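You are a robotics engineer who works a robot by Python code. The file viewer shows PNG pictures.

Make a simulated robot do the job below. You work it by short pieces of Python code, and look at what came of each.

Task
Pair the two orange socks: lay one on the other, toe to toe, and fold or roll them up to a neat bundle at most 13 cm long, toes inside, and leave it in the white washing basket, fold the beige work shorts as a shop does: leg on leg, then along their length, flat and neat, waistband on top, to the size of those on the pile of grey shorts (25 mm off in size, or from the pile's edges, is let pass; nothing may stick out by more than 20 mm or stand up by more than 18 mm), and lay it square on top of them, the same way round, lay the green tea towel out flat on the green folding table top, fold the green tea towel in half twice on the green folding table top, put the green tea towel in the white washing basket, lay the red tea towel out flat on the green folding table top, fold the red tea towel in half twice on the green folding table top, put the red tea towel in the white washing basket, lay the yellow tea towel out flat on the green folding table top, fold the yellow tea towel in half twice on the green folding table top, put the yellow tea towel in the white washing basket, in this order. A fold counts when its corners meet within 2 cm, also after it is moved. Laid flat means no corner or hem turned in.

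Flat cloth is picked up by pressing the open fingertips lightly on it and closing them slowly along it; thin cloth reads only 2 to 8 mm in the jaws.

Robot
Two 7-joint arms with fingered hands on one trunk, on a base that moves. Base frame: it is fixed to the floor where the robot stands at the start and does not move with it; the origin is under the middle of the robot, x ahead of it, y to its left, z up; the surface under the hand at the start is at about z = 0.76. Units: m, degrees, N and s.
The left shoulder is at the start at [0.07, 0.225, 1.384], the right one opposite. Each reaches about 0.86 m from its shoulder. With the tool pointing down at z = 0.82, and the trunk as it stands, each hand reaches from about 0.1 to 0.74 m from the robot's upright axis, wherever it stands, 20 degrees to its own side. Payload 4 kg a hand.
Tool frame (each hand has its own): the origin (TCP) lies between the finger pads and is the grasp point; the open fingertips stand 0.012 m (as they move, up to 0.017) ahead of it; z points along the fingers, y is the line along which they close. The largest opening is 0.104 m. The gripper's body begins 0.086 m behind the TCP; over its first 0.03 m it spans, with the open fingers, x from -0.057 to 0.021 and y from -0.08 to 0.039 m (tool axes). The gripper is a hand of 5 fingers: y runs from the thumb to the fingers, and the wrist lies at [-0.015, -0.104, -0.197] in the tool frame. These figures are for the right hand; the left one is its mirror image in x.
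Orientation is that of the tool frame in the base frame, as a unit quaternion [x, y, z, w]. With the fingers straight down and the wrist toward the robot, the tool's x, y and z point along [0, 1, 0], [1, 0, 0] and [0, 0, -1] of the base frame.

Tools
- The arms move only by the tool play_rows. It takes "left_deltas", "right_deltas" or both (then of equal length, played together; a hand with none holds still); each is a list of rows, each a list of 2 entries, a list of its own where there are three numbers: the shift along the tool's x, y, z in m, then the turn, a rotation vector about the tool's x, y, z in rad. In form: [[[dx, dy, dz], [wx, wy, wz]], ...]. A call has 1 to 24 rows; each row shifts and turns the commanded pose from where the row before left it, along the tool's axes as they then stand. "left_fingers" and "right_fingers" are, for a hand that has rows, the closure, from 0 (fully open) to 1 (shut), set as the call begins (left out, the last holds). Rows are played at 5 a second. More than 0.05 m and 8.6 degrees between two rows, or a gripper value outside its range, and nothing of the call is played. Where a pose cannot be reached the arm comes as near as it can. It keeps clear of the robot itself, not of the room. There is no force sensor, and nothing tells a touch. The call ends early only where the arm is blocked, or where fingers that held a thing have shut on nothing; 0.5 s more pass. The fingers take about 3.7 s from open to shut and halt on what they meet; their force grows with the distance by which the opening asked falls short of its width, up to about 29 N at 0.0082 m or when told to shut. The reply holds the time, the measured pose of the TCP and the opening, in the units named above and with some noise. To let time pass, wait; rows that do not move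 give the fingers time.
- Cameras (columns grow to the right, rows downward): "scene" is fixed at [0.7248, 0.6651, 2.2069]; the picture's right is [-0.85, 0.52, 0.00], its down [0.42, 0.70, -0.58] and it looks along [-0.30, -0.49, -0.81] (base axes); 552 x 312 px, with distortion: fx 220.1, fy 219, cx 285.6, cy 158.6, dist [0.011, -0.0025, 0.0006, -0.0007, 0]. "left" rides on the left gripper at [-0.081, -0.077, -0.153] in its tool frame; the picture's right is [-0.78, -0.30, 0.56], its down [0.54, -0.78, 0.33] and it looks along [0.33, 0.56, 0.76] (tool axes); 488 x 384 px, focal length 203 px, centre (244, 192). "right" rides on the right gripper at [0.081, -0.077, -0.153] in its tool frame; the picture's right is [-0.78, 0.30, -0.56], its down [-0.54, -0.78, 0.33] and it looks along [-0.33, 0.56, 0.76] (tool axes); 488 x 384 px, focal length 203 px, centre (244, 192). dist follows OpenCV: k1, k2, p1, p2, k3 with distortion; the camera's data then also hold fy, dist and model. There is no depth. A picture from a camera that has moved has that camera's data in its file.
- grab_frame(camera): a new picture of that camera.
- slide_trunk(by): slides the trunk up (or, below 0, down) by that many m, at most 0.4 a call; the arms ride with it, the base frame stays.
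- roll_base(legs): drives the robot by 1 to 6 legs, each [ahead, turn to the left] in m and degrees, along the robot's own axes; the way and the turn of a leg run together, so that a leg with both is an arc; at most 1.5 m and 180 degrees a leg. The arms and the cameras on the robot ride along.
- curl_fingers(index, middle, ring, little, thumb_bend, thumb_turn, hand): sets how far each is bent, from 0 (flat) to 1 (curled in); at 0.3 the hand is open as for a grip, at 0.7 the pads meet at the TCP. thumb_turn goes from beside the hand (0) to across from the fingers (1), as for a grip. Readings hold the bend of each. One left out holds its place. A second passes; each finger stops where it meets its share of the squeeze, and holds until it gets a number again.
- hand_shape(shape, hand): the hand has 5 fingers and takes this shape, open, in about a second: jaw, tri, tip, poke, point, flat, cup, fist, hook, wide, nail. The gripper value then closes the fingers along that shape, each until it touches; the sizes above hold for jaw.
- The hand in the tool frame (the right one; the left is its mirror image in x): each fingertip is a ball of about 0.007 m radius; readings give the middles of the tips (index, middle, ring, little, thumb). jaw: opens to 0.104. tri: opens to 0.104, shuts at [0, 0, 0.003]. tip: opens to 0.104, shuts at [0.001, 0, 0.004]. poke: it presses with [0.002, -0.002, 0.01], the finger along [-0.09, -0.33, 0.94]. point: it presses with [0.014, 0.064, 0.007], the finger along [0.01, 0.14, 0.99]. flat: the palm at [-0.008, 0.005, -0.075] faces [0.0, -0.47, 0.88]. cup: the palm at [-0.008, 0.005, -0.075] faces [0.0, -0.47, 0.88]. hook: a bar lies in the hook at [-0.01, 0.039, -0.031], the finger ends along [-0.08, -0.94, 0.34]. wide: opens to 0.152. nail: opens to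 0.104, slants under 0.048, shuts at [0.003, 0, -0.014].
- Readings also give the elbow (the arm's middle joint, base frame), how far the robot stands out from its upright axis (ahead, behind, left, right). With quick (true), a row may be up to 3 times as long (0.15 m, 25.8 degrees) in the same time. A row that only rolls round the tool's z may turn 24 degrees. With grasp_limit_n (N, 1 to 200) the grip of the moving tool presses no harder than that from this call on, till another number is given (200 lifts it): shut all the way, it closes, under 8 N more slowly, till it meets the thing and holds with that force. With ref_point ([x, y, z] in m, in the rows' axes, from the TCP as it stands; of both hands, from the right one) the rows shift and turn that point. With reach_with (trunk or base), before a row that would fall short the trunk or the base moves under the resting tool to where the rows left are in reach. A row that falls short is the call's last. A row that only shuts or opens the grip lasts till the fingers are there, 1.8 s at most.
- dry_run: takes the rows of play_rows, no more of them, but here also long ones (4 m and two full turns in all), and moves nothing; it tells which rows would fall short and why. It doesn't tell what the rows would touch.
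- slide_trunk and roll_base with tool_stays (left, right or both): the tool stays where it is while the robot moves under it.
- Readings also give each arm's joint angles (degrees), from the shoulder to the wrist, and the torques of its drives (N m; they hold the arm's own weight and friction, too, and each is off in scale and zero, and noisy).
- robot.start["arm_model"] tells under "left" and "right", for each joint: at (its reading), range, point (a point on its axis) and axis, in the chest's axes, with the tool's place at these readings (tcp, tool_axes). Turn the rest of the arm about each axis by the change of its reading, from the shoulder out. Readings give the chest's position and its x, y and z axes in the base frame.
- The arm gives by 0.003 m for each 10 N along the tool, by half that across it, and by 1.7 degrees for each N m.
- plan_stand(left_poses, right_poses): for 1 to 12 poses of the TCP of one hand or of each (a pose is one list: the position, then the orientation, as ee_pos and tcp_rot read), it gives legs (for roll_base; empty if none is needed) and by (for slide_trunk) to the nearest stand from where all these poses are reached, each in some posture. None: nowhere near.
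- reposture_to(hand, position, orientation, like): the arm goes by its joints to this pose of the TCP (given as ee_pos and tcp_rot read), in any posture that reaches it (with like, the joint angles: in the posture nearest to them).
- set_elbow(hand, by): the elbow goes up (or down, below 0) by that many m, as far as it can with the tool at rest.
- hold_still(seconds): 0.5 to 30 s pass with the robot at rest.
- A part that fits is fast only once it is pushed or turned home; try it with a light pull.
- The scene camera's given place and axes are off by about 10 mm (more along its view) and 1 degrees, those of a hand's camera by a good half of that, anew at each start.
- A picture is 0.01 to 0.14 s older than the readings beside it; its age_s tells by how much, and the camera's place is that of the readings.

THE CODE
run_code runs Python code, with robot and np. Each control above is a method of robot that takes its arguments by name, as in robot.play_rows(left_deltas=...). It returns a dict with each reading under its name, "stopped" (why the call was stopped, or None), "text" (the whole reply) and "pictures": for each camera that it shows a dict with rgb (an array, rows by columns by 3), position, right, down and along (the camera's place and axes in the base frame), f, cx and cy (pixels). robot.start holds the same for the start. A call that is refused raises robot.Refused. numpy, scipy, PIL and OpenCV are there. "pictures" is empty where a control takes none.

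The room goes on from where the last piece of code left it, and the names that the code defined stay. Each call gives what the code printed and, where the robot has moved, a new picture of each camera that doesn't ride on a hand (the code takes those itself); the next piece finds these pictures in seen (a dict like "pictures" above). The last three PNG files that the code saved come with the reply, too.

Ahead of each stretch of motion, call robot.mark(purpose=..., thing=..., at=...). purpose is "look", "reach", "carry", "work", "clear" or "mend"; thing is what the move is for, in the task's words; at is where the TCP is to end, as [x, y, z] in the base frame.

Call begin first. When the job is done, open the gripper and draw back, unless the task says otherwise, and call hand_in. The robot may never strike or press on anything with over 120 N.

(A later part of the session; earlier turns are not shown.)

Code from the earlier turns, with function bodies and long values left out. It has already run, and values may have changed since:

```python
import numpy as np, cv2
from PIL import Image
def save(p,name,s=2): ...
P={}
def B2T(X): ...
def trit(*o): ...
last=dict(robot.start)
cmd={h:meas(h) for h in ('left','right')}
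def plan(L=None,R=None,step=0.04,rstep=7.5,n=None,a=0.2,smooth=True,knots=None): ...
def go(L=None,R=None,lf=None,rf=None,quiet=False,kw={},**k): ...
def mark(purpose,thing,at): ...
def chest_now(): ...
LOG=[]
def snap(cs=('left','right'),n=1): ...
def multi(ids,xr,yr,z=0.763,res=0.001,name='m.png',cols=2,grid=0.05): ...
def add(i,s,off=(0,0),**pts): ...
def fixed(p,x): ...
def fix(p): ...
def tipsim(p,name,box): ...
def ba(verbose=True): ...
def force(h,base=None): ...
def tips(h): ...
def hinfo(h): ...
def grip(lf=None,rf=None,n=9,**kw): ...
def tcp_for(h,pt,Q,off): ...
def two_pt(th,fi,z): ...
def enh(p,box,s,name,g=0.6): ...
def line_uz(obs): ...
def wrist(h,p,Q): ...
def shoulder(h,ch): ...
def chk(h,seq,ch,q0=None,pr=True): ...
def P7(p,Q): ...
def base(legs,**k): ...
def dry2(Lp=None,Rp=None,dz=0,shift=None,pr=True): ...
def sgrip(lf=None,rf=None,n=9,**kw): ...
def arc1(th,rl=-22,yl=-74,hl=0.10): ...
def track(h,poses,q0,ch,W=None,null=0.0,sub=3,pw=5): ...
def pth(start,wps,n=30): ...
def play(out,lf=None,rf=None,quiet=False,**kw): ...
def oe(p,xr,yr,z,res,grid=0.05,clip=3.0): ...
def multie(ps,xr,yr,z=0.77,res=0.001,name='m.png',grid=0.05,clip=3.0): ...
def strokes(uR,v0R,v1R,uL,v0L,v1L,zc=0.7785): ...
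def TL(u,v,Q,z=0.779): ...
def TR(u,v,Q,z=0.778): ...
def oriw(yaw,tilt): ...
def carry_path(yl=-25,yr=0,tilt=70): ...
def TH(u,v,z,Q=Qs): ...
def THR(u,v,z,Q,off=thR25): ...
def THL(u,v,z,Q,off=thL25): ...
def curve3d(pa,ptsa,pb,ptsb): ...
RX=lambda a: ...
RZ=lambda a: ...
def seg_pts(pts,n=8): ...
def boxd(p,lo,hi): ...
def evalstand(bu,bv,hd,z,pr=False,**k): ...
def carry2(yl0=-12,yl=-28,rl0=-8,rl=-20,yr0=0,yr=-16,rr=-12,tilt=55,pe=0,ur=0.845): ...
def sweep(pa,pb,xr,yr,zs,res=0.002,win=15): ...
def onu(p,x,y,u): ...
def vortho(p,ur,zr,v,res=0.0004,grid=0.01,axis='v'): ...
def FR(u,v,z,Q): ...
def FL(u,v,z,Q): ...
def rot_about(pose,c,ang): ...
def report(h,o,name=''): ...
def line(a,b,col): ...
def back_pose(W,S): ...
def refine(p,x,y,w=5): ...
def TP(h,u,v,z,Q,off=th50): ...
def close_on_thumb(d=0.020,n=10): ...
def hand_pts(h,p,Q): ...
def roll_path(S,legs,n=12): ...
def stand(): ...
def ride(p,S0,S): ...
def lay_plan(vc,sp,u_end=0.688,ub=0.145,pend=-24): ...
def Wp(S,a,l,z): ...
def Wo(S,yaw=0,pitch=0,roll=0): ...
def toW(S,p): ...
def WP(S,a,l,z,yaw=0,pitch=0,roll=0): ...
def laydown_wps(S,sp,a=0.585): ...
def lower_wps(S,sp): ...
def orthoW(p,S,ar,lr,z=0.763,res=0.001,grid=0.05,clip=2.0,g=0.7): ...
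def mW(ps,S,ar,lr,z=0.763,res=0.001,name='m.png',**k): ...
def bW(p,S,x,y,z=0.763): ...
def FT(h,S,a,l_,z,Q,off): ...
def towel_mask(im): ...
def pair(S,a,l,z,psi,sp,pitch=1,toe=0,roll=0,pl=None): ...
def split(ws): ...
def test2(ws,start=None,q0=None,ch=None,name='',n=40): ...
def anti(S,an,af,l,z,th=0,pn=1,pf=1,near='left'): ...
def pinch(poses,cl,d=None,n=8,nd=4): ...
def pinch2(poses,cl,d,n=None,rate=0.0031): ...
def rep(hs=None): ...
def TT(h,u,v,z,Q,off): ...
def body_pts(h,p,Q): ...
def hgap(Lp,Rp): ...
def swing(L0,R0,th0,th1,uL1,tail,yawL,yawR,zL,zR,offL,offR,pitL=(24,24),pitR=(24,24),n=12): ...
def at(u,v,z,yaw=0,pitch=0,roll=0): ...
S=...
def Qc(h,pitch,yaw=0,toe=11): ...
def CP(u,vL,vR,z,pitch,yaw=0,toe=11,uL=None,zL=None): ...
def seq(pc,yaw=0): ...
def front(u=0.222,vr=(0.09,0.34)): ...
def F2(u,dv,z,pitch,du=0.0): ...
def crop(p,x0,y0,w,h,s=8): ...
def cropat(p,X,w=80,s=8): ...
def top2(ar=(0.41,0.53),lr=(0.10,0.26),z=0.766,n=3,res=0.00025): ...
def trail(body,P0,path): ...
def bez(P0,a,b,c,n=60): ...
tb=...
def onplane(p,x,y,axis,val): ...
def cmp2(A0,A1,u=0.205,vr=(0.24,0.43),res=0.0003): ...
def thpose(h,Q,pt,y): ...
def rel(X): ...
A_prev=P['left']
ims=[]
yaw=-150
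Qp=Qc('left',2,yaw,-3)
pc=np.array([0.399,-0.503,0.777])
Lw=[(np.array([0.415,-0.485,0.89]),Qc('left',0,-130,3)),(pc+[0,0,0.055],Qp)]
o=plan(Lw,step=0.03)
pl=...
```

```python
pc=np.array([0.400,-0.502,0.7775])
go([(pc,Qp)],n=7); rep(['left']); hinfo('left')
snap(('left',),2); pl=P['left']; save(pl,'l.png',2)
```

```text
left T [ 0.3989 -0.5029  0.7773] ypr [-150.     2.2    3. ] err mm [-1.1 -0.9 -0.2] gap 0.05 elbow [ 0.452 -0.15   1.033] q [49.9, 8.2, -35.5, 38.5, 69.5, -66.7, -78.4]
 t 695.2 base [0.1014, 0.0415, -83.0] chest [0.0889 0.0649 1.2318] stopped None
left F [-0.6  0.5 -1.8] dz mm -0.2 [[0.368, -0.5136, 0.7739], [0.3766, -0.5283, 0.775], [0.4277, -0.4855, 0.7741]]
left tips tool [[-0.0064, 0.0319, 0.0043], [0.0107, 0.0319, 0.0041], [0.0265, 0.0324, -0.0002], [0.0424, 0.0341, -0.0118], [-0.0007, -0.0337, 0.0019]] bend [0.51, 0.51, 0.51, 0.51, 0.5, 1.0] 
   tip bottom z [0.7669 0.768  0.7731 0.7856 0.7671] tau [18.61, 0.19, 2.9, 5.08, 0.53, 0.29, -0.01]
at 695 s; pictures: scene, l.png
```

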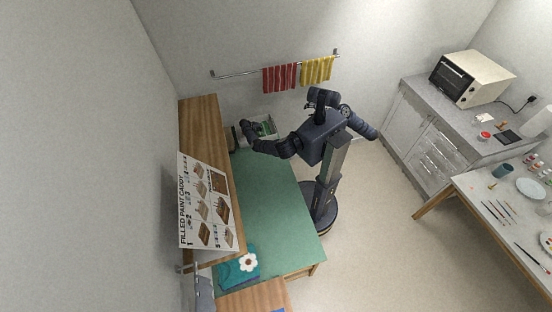

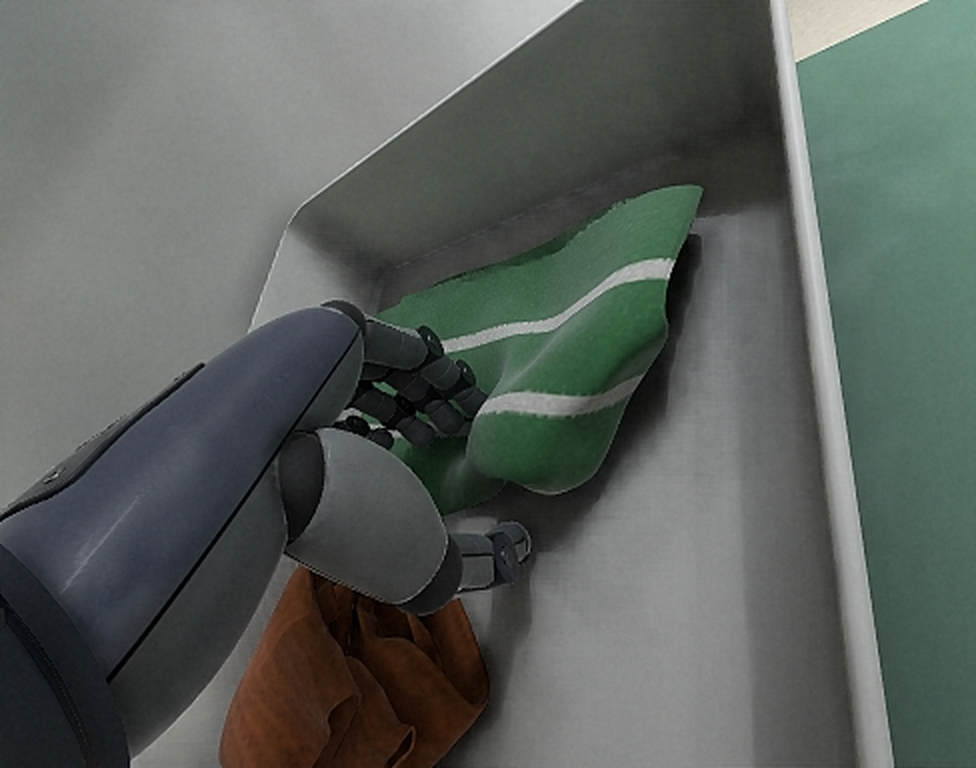

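```python
Qp=Qc('left',3.5,yaw,-3); pc=np.array([0.400,-0.502,0.7750])
go([(pc,Qp)],n=2); rep(['left'])
pinch2({'left':(pc,Qp)},{'left':1.0},{'left':0.021},n=11); rep(['left']); print(last['left_finger_gap'])
p,Q=cmd['left']; go([(p+[0,0,0.012],Q)],n=3); rep(['left']); print(last['left_finger_gap'])
snap(('left',),2); pl=P['left']; save(pl,'l.png',2)
```

```text
left T [ 0.3992 -0.5028  0.7774] ypr [-149.9    3.4    3.1] err mm [-0.8 -0.8  2.4] gap 0.0498 elbow [ 0.453 -0.149  1.032] q [49.6, 8.3, -34.6, 38.1, 70.5, -66.5, -79.8]
 t 696.2 base [0.1014, 0.0415, -83.0] chest [0.0885 0.0656 1.2318] stopped None
left F [-1.1  0.2 -6.3] dz mm 2.4 [[0.3683, -0.5136, 0.7746], [0.3769, -0.5283, 0.7758], [0.4277, -0.4859, 0.7722]]
left F [-1.5  1.8 -4.9] dz mm 2.6 [[0.3758, -0.5091, 0.7748], [0.3832, -0.5216, 0.7752], [0.3927, -0.5094, 0.7744]]
0.0
left T [ 0.3808 -0.513   0.7877] ypr [-149.9    3.4    3. ] err mm [-1.  -0.6 -0.6] gap 0.0 elbow [ 0.444 -0.156  1.035] q [50.4, 6.7, -35.2, 38.8, 69.2, -66.4, -77.0]
 t 699.9 base [0.1014, 0.0415, -83.0] chest [0.0891 0.0646 1.2317] stopped None
left F [-0.6  1.7 -0.2] dz mm -0.6 [[0.3747, -0.5081, 0.7837], [0.3812, -0.519, 0.7837], [0.3916, -0.5083, 0.7832]]
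0.0
at 700 s; pictures: scene, l.png
```

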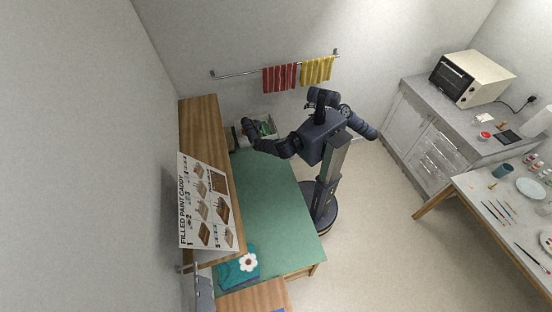

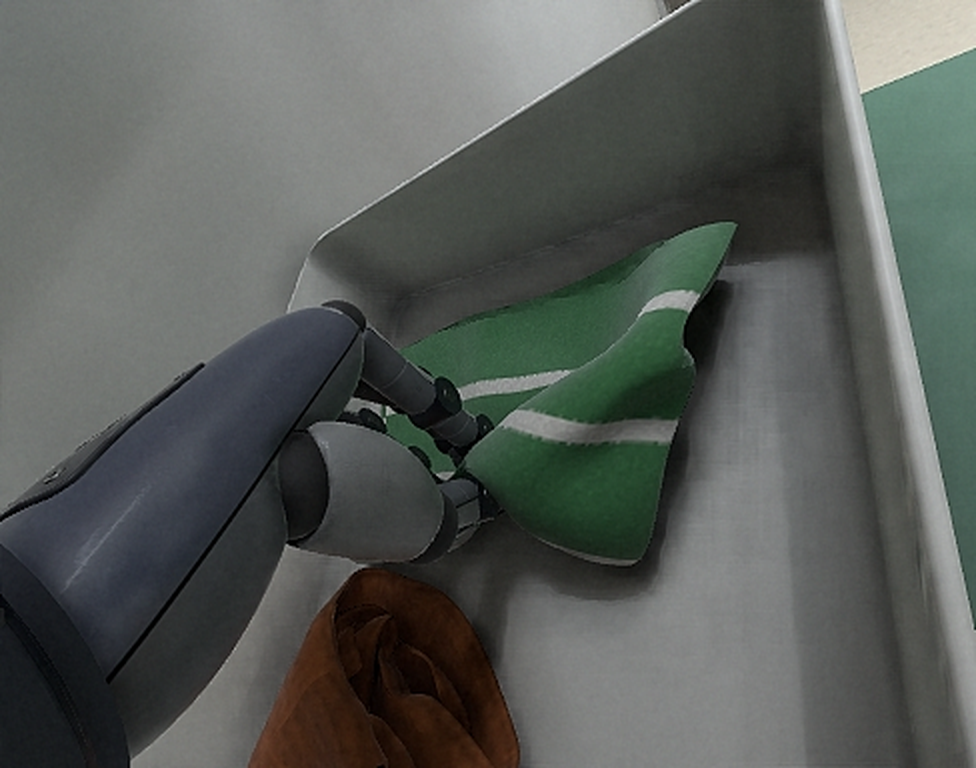

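```python
mark('mend','green tea towel',[0.36,-0.25,0.78])
o=plan([(np.array([0.372,-0.512,0.85]),Qp),(np.array([0.36,-0.49,0.97]),Qp),(np.array([0.35,-0.44,1.02]),Qp)],step=0.025)
if dry2(o['left']):
    play(o); snap(('left','right'),2); pl,pr=P['left'],P['right']; save(pl,'l.png',2)
    Image.fromarray(cropat(pr,[0.35,-0.45,0.95],160,6)).save('c.png')
```

```text
every row is in reach
left T [ 0.3498 -0.441   1.0194] ypr [-149.9    3.5    3. ] err mm [-0.2 -1.  -0.6] gap 0.0 elbow [ 0.515 -0.125  1.056] q [53.0, 20.2, -33.7, 88.9, 71.5, -89.3, -37.3]
 t 703.1 base [0.1014, 0.0415, -83.0] chest [0.0892 0.0646 1.2313] stopped None
at 703 s; pictures: scene, l.png, c.png
```

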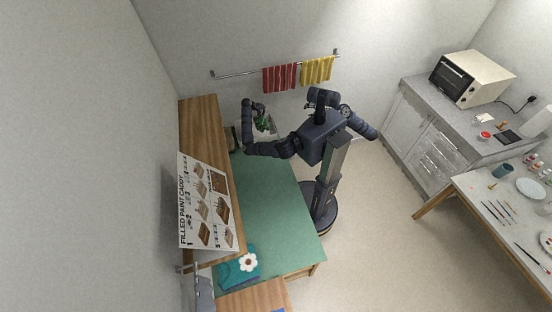

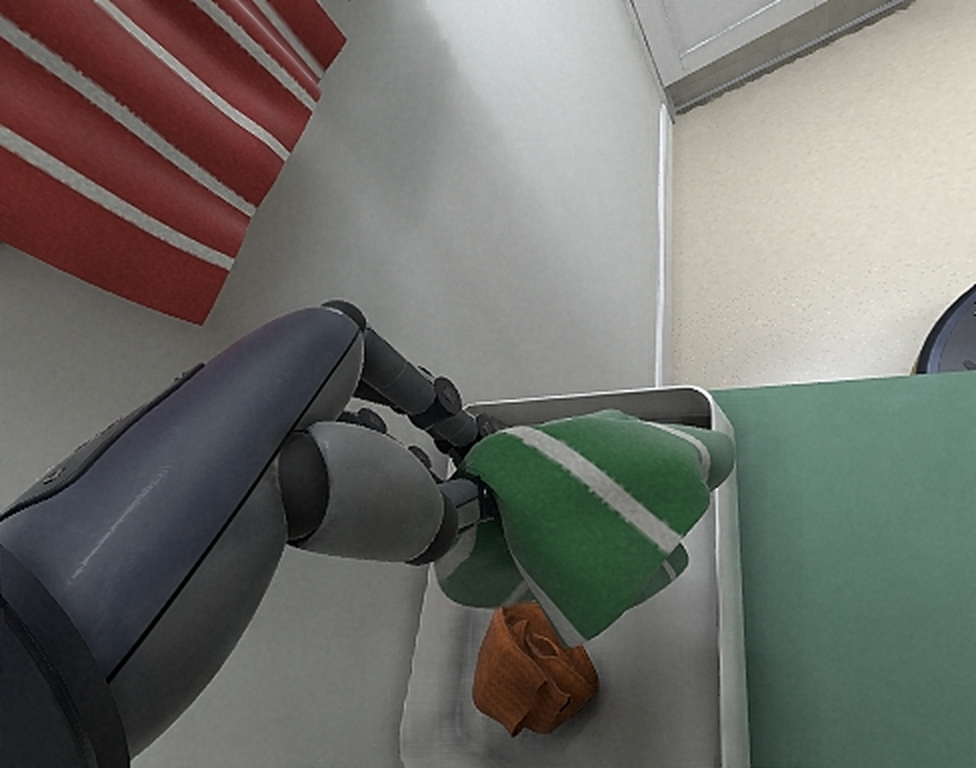

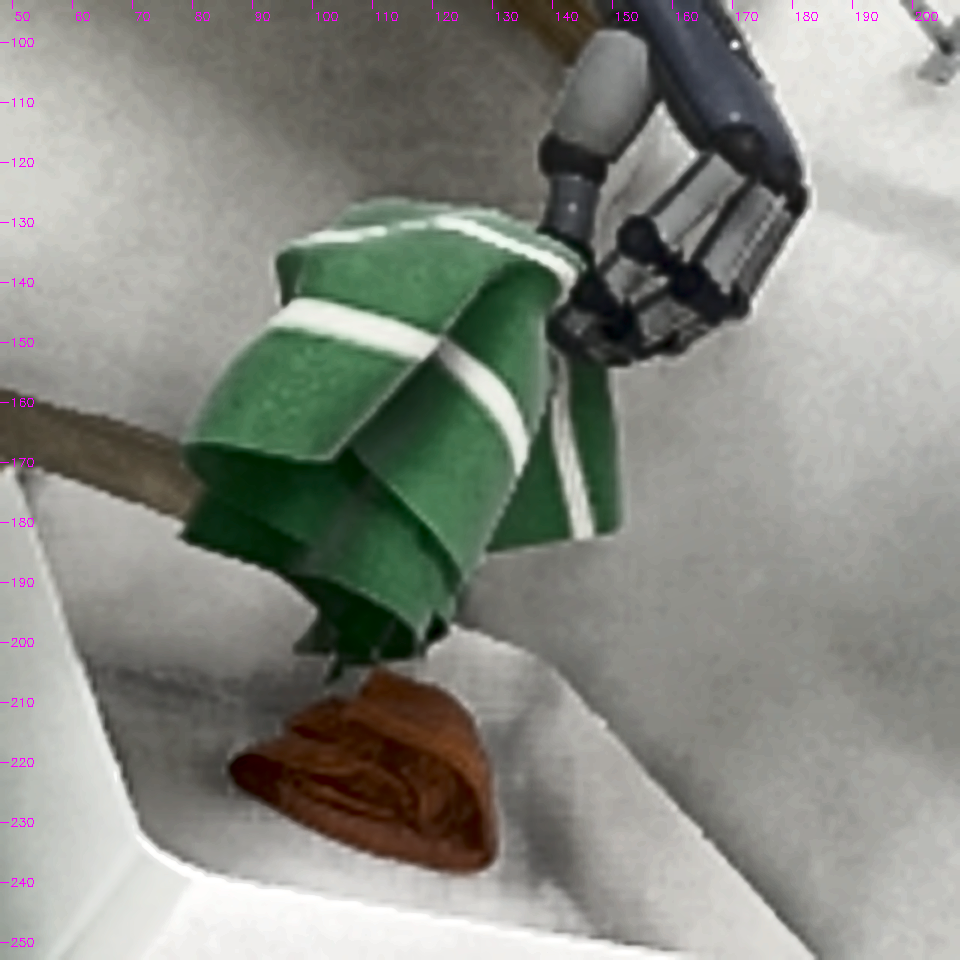

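```python
def layw(dv=0,yaw=-150): return [(np.array([0.27,-0.345+dv,0.99]),Qc('left',3,yaw,-3)),(np.array([0.262,-0.325+dv,0.915]),Qc('left',3,yaw,-3)),(np.array([0.315,-0.25+dv,0.835]),Qc('left',5,yaw,-3)),(np.array([0.37,-0.175+dv,0.792]),Qc('left',8,yaw,-3)),(np.array([0.41,-0.12+dv,0.778]),Qc('left',10,yaw,-3))]
o=plan(layw(),step=0.025); print(len(o['left'])); dry2(o['left'])
oL=track('left',o['left'],last['left_joint angles'],chest_now(),null=0.02); report('left',oL)
print(np.array([x[1][3] for x in oL])[::3].round(2)); print(np.array([x[0] for x in oL])[::3].round(0))
```

```text
29
   every row is in reach
    l err 0.000 mg 24(j4) q_end [-19, 66, -23, 116, 97, -39, -78] elb [0.59 0.22 1.09] wr [ 0.53 -0.06  0.95] | tow 0.201 shelf 0.084 bask 0.259 zmin 0.95
[[ 0.52 -0.12  1.05]
 [ 0.52 -0.11  1.04]
 [ 0.51 -0.09  1.02]
 [ 0.51 -0.06  1.  ]
 [ 0.51 -0.02  0.98]
 [ 0.53  0.04  0.97]
 [ 0.55  0.11  0.99]
 [ 0.57  0.16  1.03]
 [ 0.59  0.2   1.07]
 [ 0.59  0.22  1.09]]
[[ 53.  20. -34.  90.  72. -89. -37.]
 [ 50.  21. -35.  98.  71. -89. -31.]
 [ 44.  22. -37. 110.  67. -89. -23.]
 [ 38.  24. -39. 116.  63. -86. -21.]
 [ 30.  27. -42. 116.  59. -78. -26.]
 [ 20.  35. -40. 118.  60. -70. -33.]
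 [ 10.  44. -36. 120.  65. -61. -41.]
 [ -1.  53. -32. 119.  74. -50. -53.]
 [-12.  62. -27. 118.  88. -42. -68.]
 [-19.  66. -23. 117.  96. -39. -77.]]
at 705 s; pictures: scene
```

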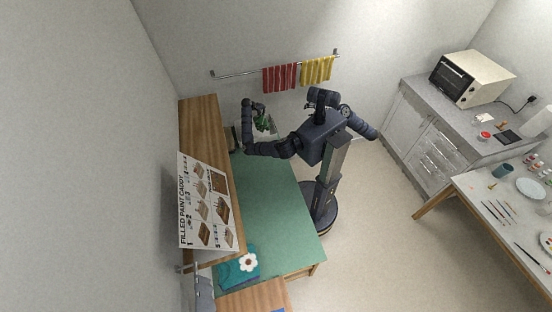

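```python
Lw=[(np.array([0.262,-0.345,0.995]),Qc('left',3,-146,-3)),(np.array([0.250,-0.325,0.915]),Qc('left',3,-144,-3)),(np.array([0.29,-0.26,0.84]),Qc('left',5,-142,-3)),(np.array([0.33,-0.195,0.80]),Qc('left',7,-140,-3)),(np.array([0.36,-0.145,0.785]),Qc('left',8,-140,-3))]
Rw=[(np.array([0.06,-0.36,0.93]),Qc('right',48,8,0))]
o=plan(Lw,Rw,step=0.025); g=hgap(o['left'],o['right']); print(len(o['left']),g)
oL=track('left',o['left'],last['left_joint angles'],chest_now(),null=0.02); report('left',oL)
if g>0.05 and dry2(o['left'],o['right']):
    play(o); snap(('left','right'),2); pl,pr=P['left'],P['right']; save(pl,'l.png',2); save(pr,'r.png',2)
```

```text
28 0.1454595149093116
    l err 0.000 mg 19(j4) q_end [-12, 63, -34, 125, 65, -32, -40] elb [0.59 0.2  1.07] wr [ 0.46 -0.06  0.97] | tow 0.201 shelf 0.106 bask 0.266 zmin 0.97
   every row is in reach
left T [ 0.3597 -0.1458  0.7851] ypr [-140.1    7.7    3. ] err mm [-0.3 -0.8  0.1] gap 0.0 elbow [0.583 0.202 1.066] q [-12.7, 61.7, -32.7, 124.7, 64.5, -34.1, -40.6]
right T [ 0.0598 -0.3611  0.9294] ypr [ 7.8 48.2 -0. ] err mm [-0.2 -1.1 -0.6] gap 0.0624 elbow [-0.34  -0.161  1.024] q [-9.4, 51.6, -9.0, 107.2, 135.5, -57.4, -93.1]
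 t 711.1 base [0.1014, 0.0415, -83.0] chest [0.0889 0.0648 1.2316] stopped None
at 711 s; pictures: scene, l.png, r.png
```

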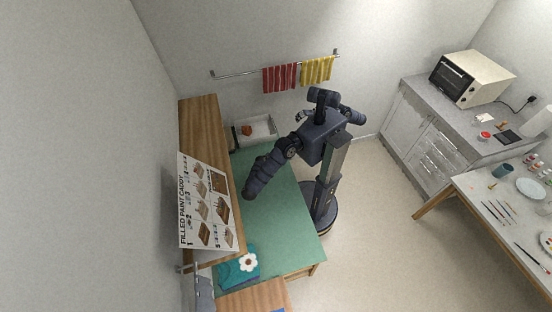

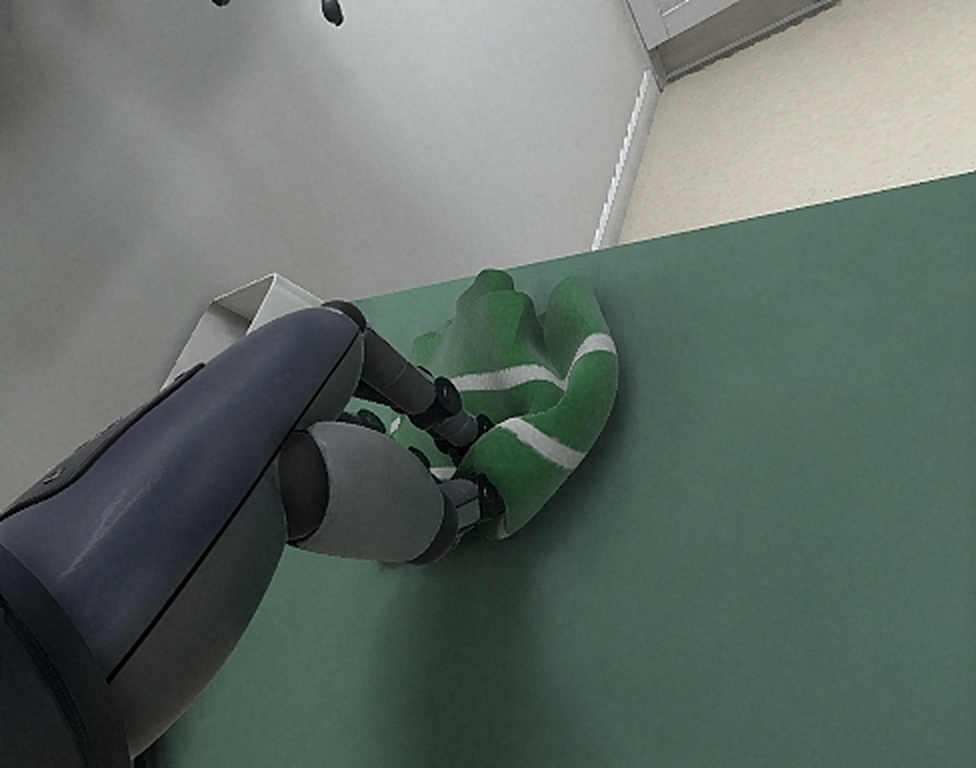

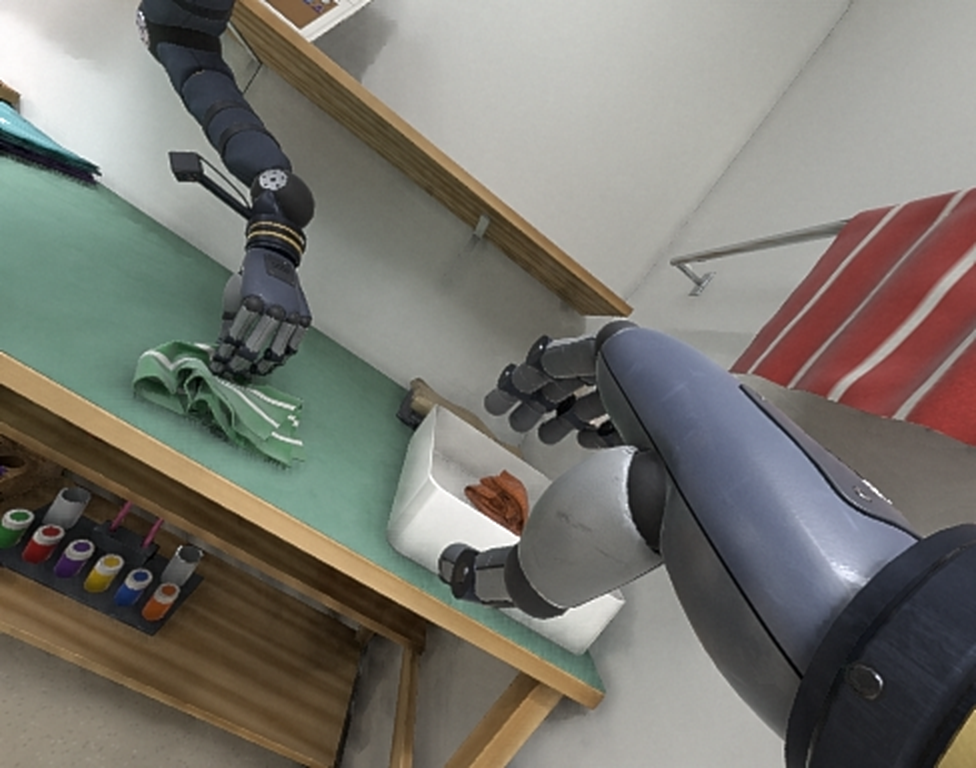

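```python
p,Q=cmd['left']
mark('clear','green tea towel',[0.41,-0.16,0.88])
go([(p+[0,0,-0.006],Q)],n=2,quiet=True); p,Q=cmd['left']
pinch2({'left':(p,Q)},{'left':0.62},{'left':-0.016},n=8)
p,Q=cmd['left']
o=plan([(p+[0,0,0.05],Q),(np.array([0.41,-0.225,0.89]),Qc('left',0,-110,12))],step=0.03)
if dry2(o['left']):
    play(o); snap(('left','right'),5); pl,pr=P['left'],P['right']
    Image.fromarray(orthoW(pl,S,(0.20,0.46),(-0.34,-0.02),0.77,0.00035,grid=0.02)).save('m.png')
    Image.fromarray(cropat(pr,[0.32,-0.18,0.78],110,9)).save('c.png'); save(pl,'l.png',2)
```

```text
every row is in reach
left T [ 0.4098 -0.2259  0.8899] ypr [-110.1   -0.3  -12. ] err mm [-0.2 -0.9 -0.1] gap 0.0396 elbow [0.596 0.146 1.054] q [6.1, 58.5, -23.2, 126.6, 65.8, -59.6, 3.3]
 t 715.9 base [0.1014, 0.0415, -83.0] chest [0.089  0.0648 1.2304] stopped None
at 716 s; pictures: scene, m.png, c.png, l.png
```

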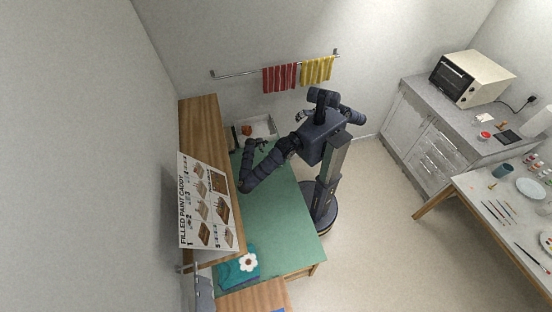

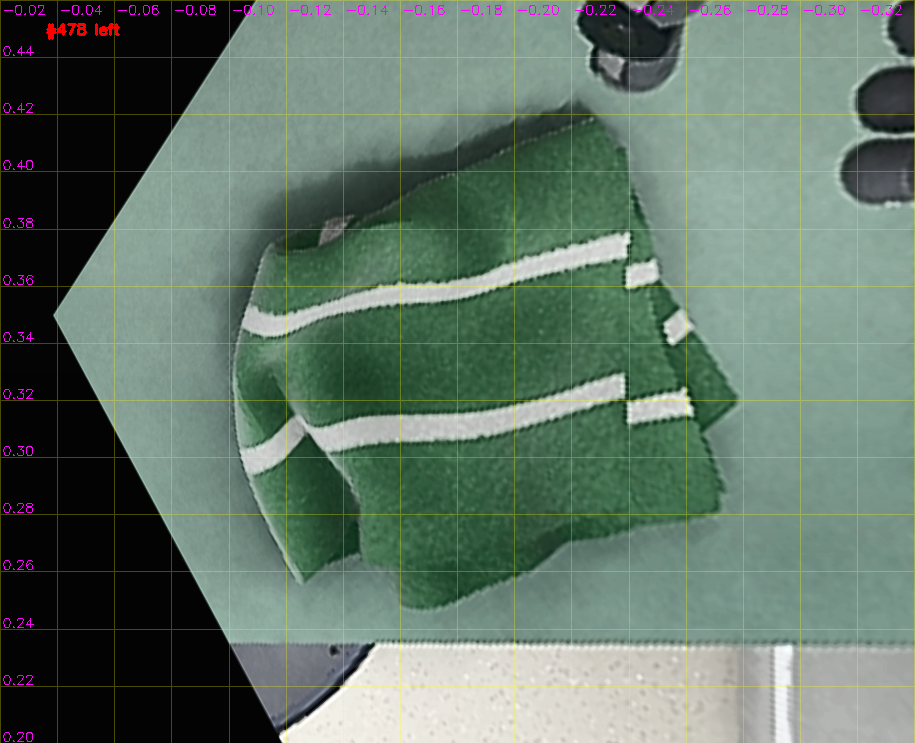

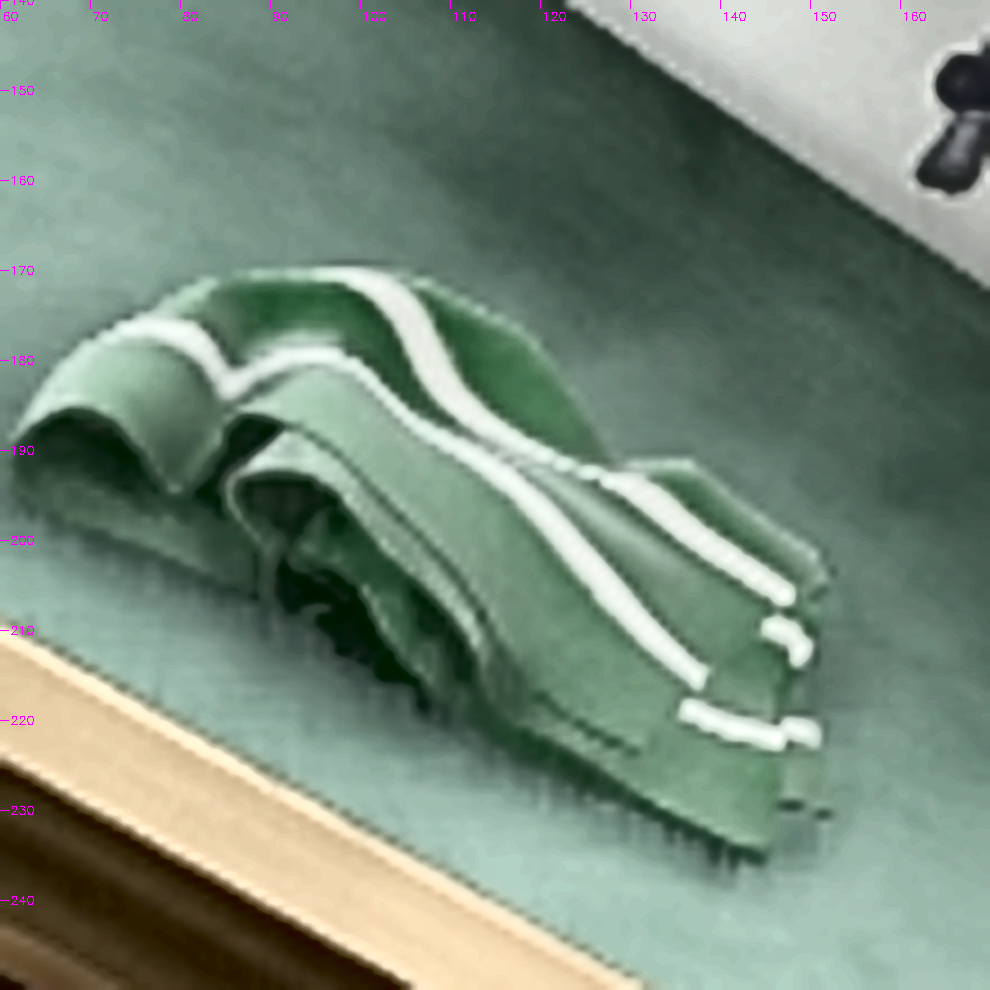

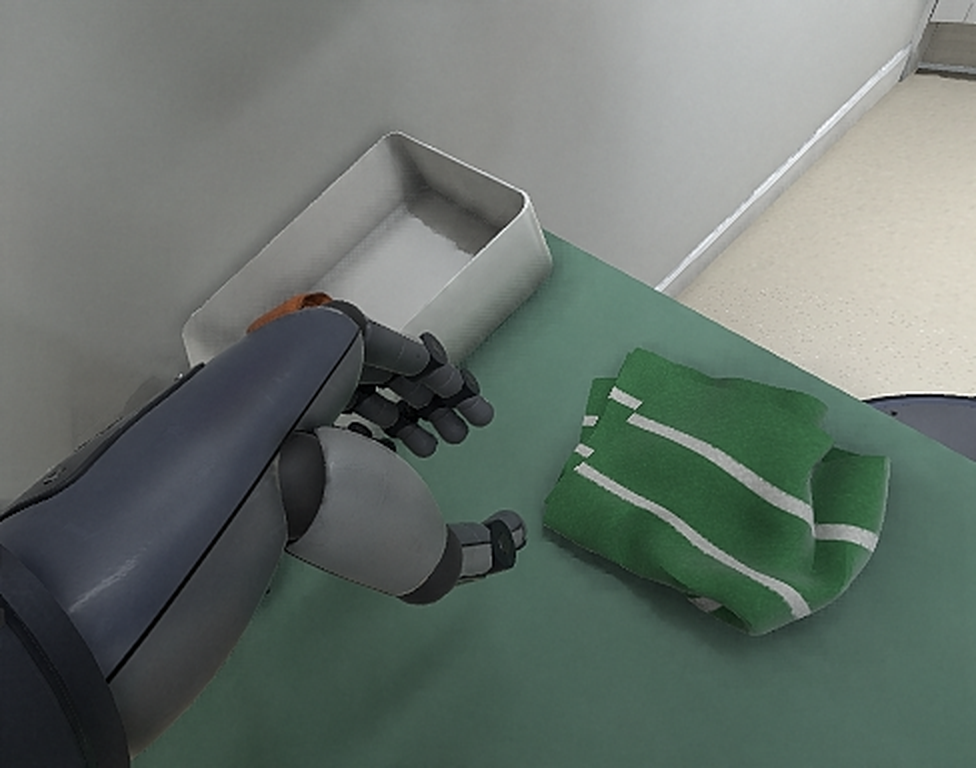

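```python
mark('mend','green tea towel',[0.262,-0.228,0.781])
tho=np.array([0,-0.0275,0.003]); Qt=Qc('right',28,22,5)
pa=TT('right',0.314,-0.252,0.7600,Qt,tho); pm=TT('right',0.275,-0.249,0.7595,Qt,tho); pb=TT('right',0.240,-0.238,0.7590,Qt,tho)
Rw=[(np.array([0.22,-0.29,0.87]),Qc('right',36,18,3)),(pa[0]+[-0.005,0,0.045],Qt),(pa[0]+[0,0,0.02],Qt)]
Lw=[(np.array([0.47,-0.27,0.94]),Qc('left',5,-125,15))]
o=plan(Lw,Rw,step=0.03); g=min(hgap(o['left'],o['right']),hgap([Lw[-1]]*2,[pa,pb])); print(len(o['left']),g)
if g>0.03 and dry2(o['left']+[Lw[-1]]*3,o['right']+[pa,pm,pb]):
    play(o,rf=0.62); tb={h:np.array(last[h+'_joint torques']) for h in cmd}
    go(R=[pa],n=4); rep(['right'])
    snap(n=2); pl,pr=P['left'],P['right']; mW([pl,pr],S,(0.19,0.44),(-0.32,-0.06),z=0.766,res=0.0004,grid=0.02)
```

```text
17 0.06732859692036984
   every row is in reach
left T [ 0.4696 -0.271   0.9393] ypr [-125.3    4.9  -15.1] err mm [-0.4 -1.  -0.7] gap 0.0396 elbow [0.606 0.095 1.06 ] q [22.1, 55.7, -22.0, 107.2, 92.9, -71.6, -26.6]
right T [ 0.3351 -0.2442  0.8027] ypr [22.2 28.1  4.9] err mm [-0.2 -0.5  0.2] gap 0.04 elbow [-0.119 -0.249  0.947] q [25.5, 17.3, -57.4, 88.9, 86.6, -47.4, -61.3]
 t 719.6 base [0.1014, 0.0415, -83.0] chest [0.0893 0.0645 1.2309] stopped None
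right T [ 0.3345 -0.2448  0.7859] ypr [22.1 28.1  4.9] err mm [-0.8 -1.1  3.4] gap 0.0382 elbow [-0.116 -0.243  0.943] q [24.6, 16.4, -57.2, 85.8, 87.8, -47.1, -65.0]
 t 720.9 base [0.1014, 0.0415, -83.0] chest [0.0885 0.065  1.231 ] stopped None
right F [ 4.4  0.2 -7.5] dz mm 3.4 [[0.3555, -0.2293, 0.7953], [0.3624, -0.2445, 0.7934], [0.3145, -0.2509, 0.7715]]
at 721 s; pictures: scene, m.png
```

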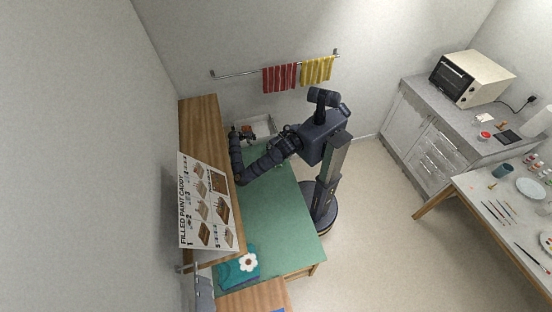

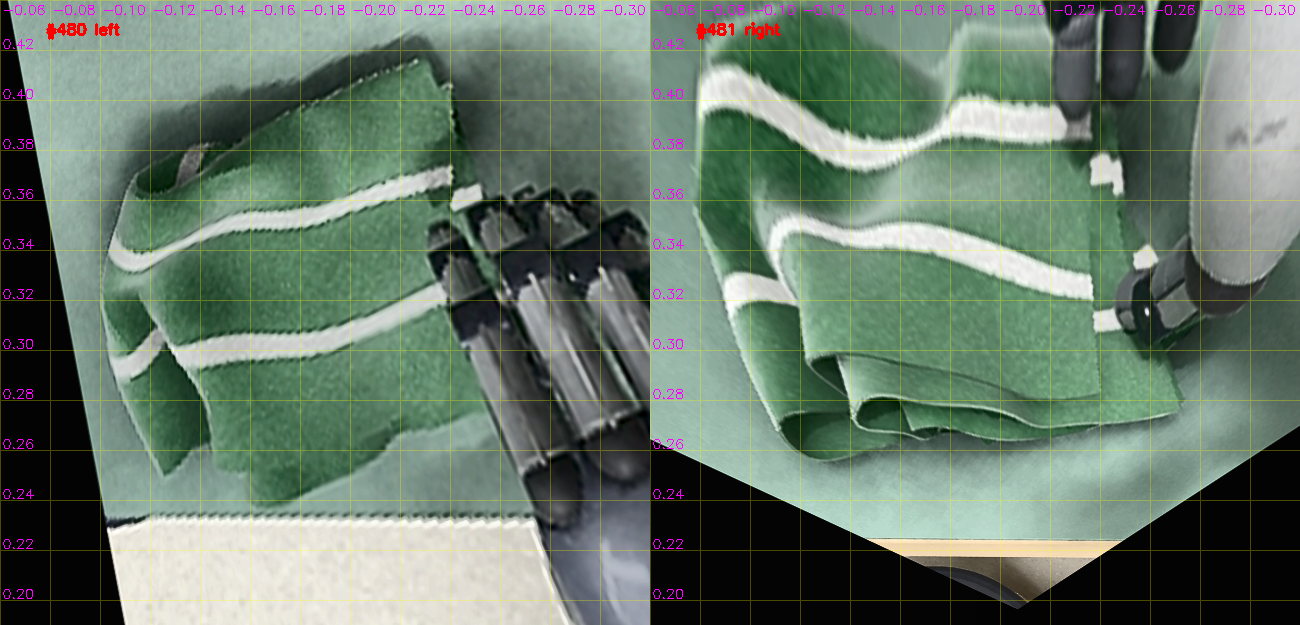

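```python
pm=TT('right',0.277,-0.249,0.7600,Qt,tho); pb=TT('right',0.240,-0.238,0.7595,Qt,tho)
go(R=[pm,pb],step=0.012); rep(['right'])
snap(n=3); pl,pr=P['left'],P['right']; mW([pl,pr],S,(0.17,0.42),(-0.32,-0.06),z=0.764,res=0.0004,grid=0.02); save(pr,'r.png',2)
```

```text
right T [ 0.2634 -0.2317  0.785 ] ypr [22.2 28.2  4.6] err mm [ 2.1 -2.   3. ] gap 0.041 elbow [-0.186 -0.227  0.948] q [17.7, 27.4, -54.7, 97.1, 90.0, -46.8, -67.1]
 t 722.9 base [0.1014, 0.0415, -83.0] chest [0.0895 0.0649 1.231 ] stopped None
right F [-4.3  1.6 -8.2] dz mm 3.0 [[0.2843, -0.2163, 0.7944], [0.2913, -0.2315, 0.7926], [0.241, -0.2409, 0.7701]]
at 723 s; pictures: scene, m.png, r.png
```

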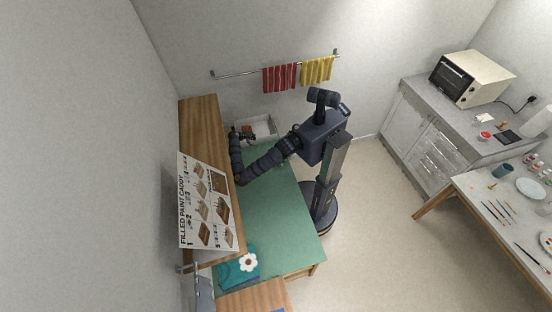

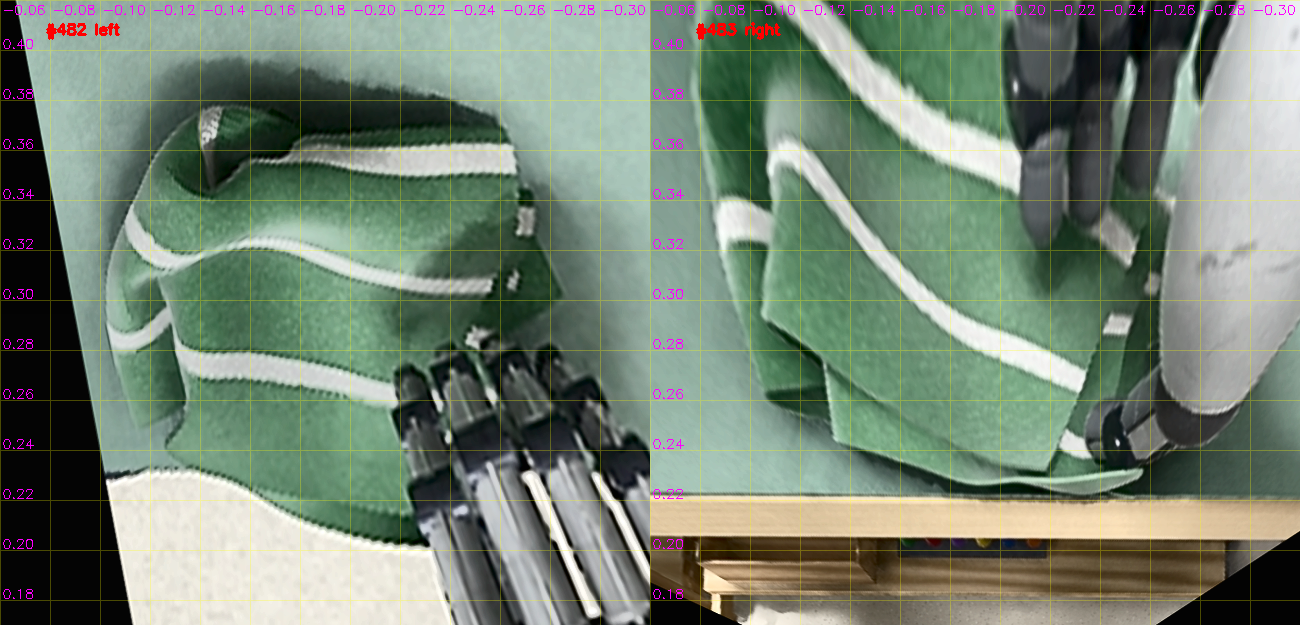

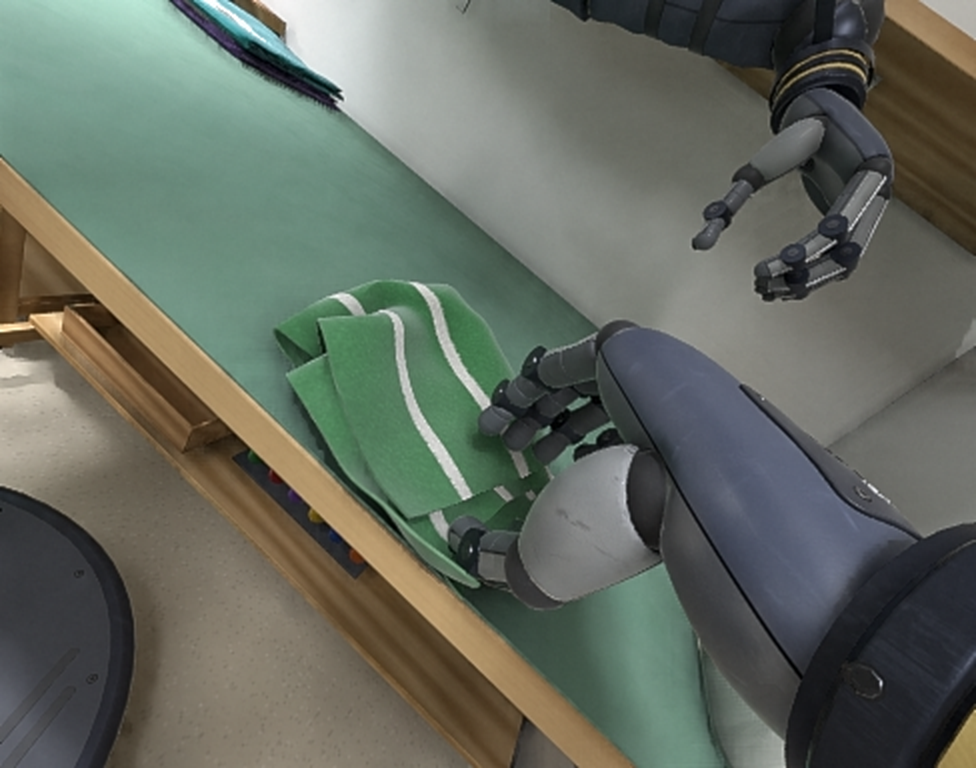

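```python
mark('mend','green tea towel',[0.222,-0.238,0.766])
QR=Qc('right',56,22,0)
Rw=[(pb[0]+[0,0,0.035],Qt),(np.array([0.20,-0.255,0.83]),Qc('right',44,22,2)),(np.array([0.175,-0.256,0.785]),QR),(np.array([0.195,-0.249,0.768]),QR),(np.array([0.2215,-0.238,0.766]),QR)]
o=plan(R=Rw,step=0.025,rstep=6)
if dry2(None,o['right']):
    play({'right':o['right'][:3]},quiet=True); play({'right':o['right'][3:]},rf=0.4); tb['right']=np.array(last['right_joint torques']); rep(['right'])
    snap(n=4); pl,pr=P['left'],P['right']
    Image.fromarray(np.hstack([cropat(pl,[0.222,-0.235,0.768],80,9),cropat(pr,[0.222,-0.235,0.768],90,8)])).save('c.png')
    Image.fromarray(orthoW(pl,S,(0.17,0.32),(-0.31,-0.14),0.766,0.00025,grid=0.02)).save('m.png')
```

```text
every row is in reach
right T [ 0.2219 -0.2385  0.7659] ypr [22.3 56.2  0.1] err mm [ 0.4 -0.5 -0.1] gap 0.0626 elbow [-0.19  -0.154  0.923] q [3.1, 22.2, -36.5, 77.5, 126.0, -65.3, -116.2]
 t 726.4 base [0.1014, 0.0415, -83.0] chest [0.0893 0.0647 1.2314] stopped None
right F [0. 0. 0.] dz mm -0.1 [[0.2417, -0.2239, 0.795], [0.2485, -0.24, 0.7945], [0.2037, -0.2457, 0.7318]]
at 726 s; pictures: scene, c.png, m.png
```

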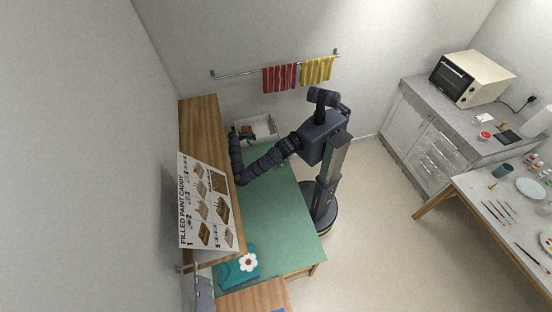

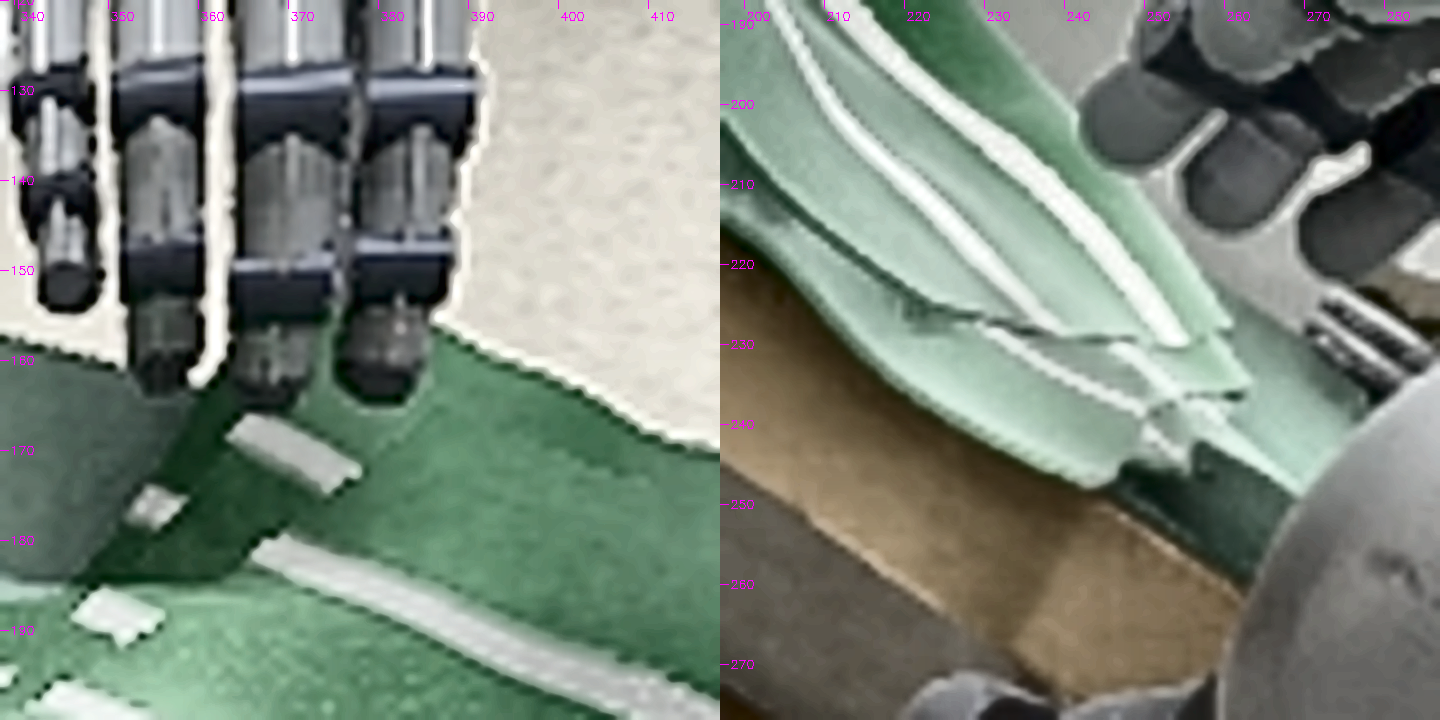

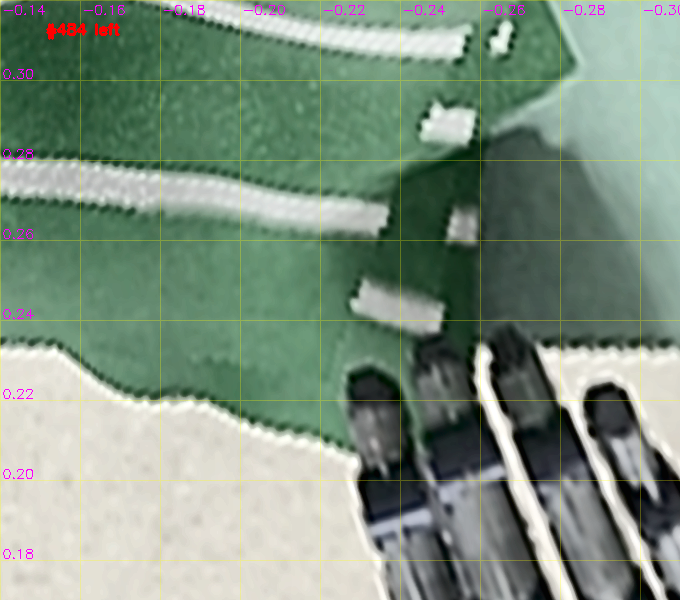

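```python
pcl=(np.array([0.2150,-0.2365,0.7665]),QR)
o=plan(R=[pcl],n=3)['right']; o=o+[o[-1]]*9
try: play({'right':o},rf=1.0)
except RuntimeError as e: print(e)
rep(['right'])
go(R=[(np.array([0.212,-0.242,0.81]),Qc('right',50,25,0))],n=5); rep(['right'])
snap(n=2); pl,pr=P['left'],P['right']
Image.fromarray(np.hstack([cropat(pl,[0.24,-0.235,0.79],120,6),cropat(pr,[0.222,-0.235,0.79],144,5)])).save('c.png')
```

```text
right T [ 0.2152 -0.2358  0.7692] ypr [22.5 56.5 -0.2] err mm [0.2 0.7 2.7] gap 0.0 elbow [-0.196 -0.15   0.924] q [2.2, 23.1, -36.0, 78.8, 126.3, -65.6, -116.2]
 t 729.3 base [0.1014, 0.0415, -83.0] chest [0.0892 0.0657 1.2315] stopped None
right F [ 0.4 -1.2 -7.1] dz mm 2.7 [[0.2151, -0.2296, 0.7675], [0.2266, -0.2455, 0.7696], [0.2148, -0.2379, 0.762]]
right T [ 0.212  -0.2433  0.81  ] ypr [24.9 50.2  0.1] err mm [-0.  -1.3  0. ] gap 0.0 elbow [-0.223 -0.177  0.941] q [5.2, 29.9, -39.2, 91.6, 121.3, -58.9, -102.9]
 t 730.8 base [0.1014, 0.0415, -83.0] chest [0.0894 0.0648 1.2308] stopped None
right F [-2.6 -0.5  1.8] dz mm 0.0 [[0.2125, -0.2348, 0.8085], [0.2184, -0.2529, 0.8059], [0.2129, -0.2454, 0.8091]]
at 731 s; pictures: scene, c.png
```

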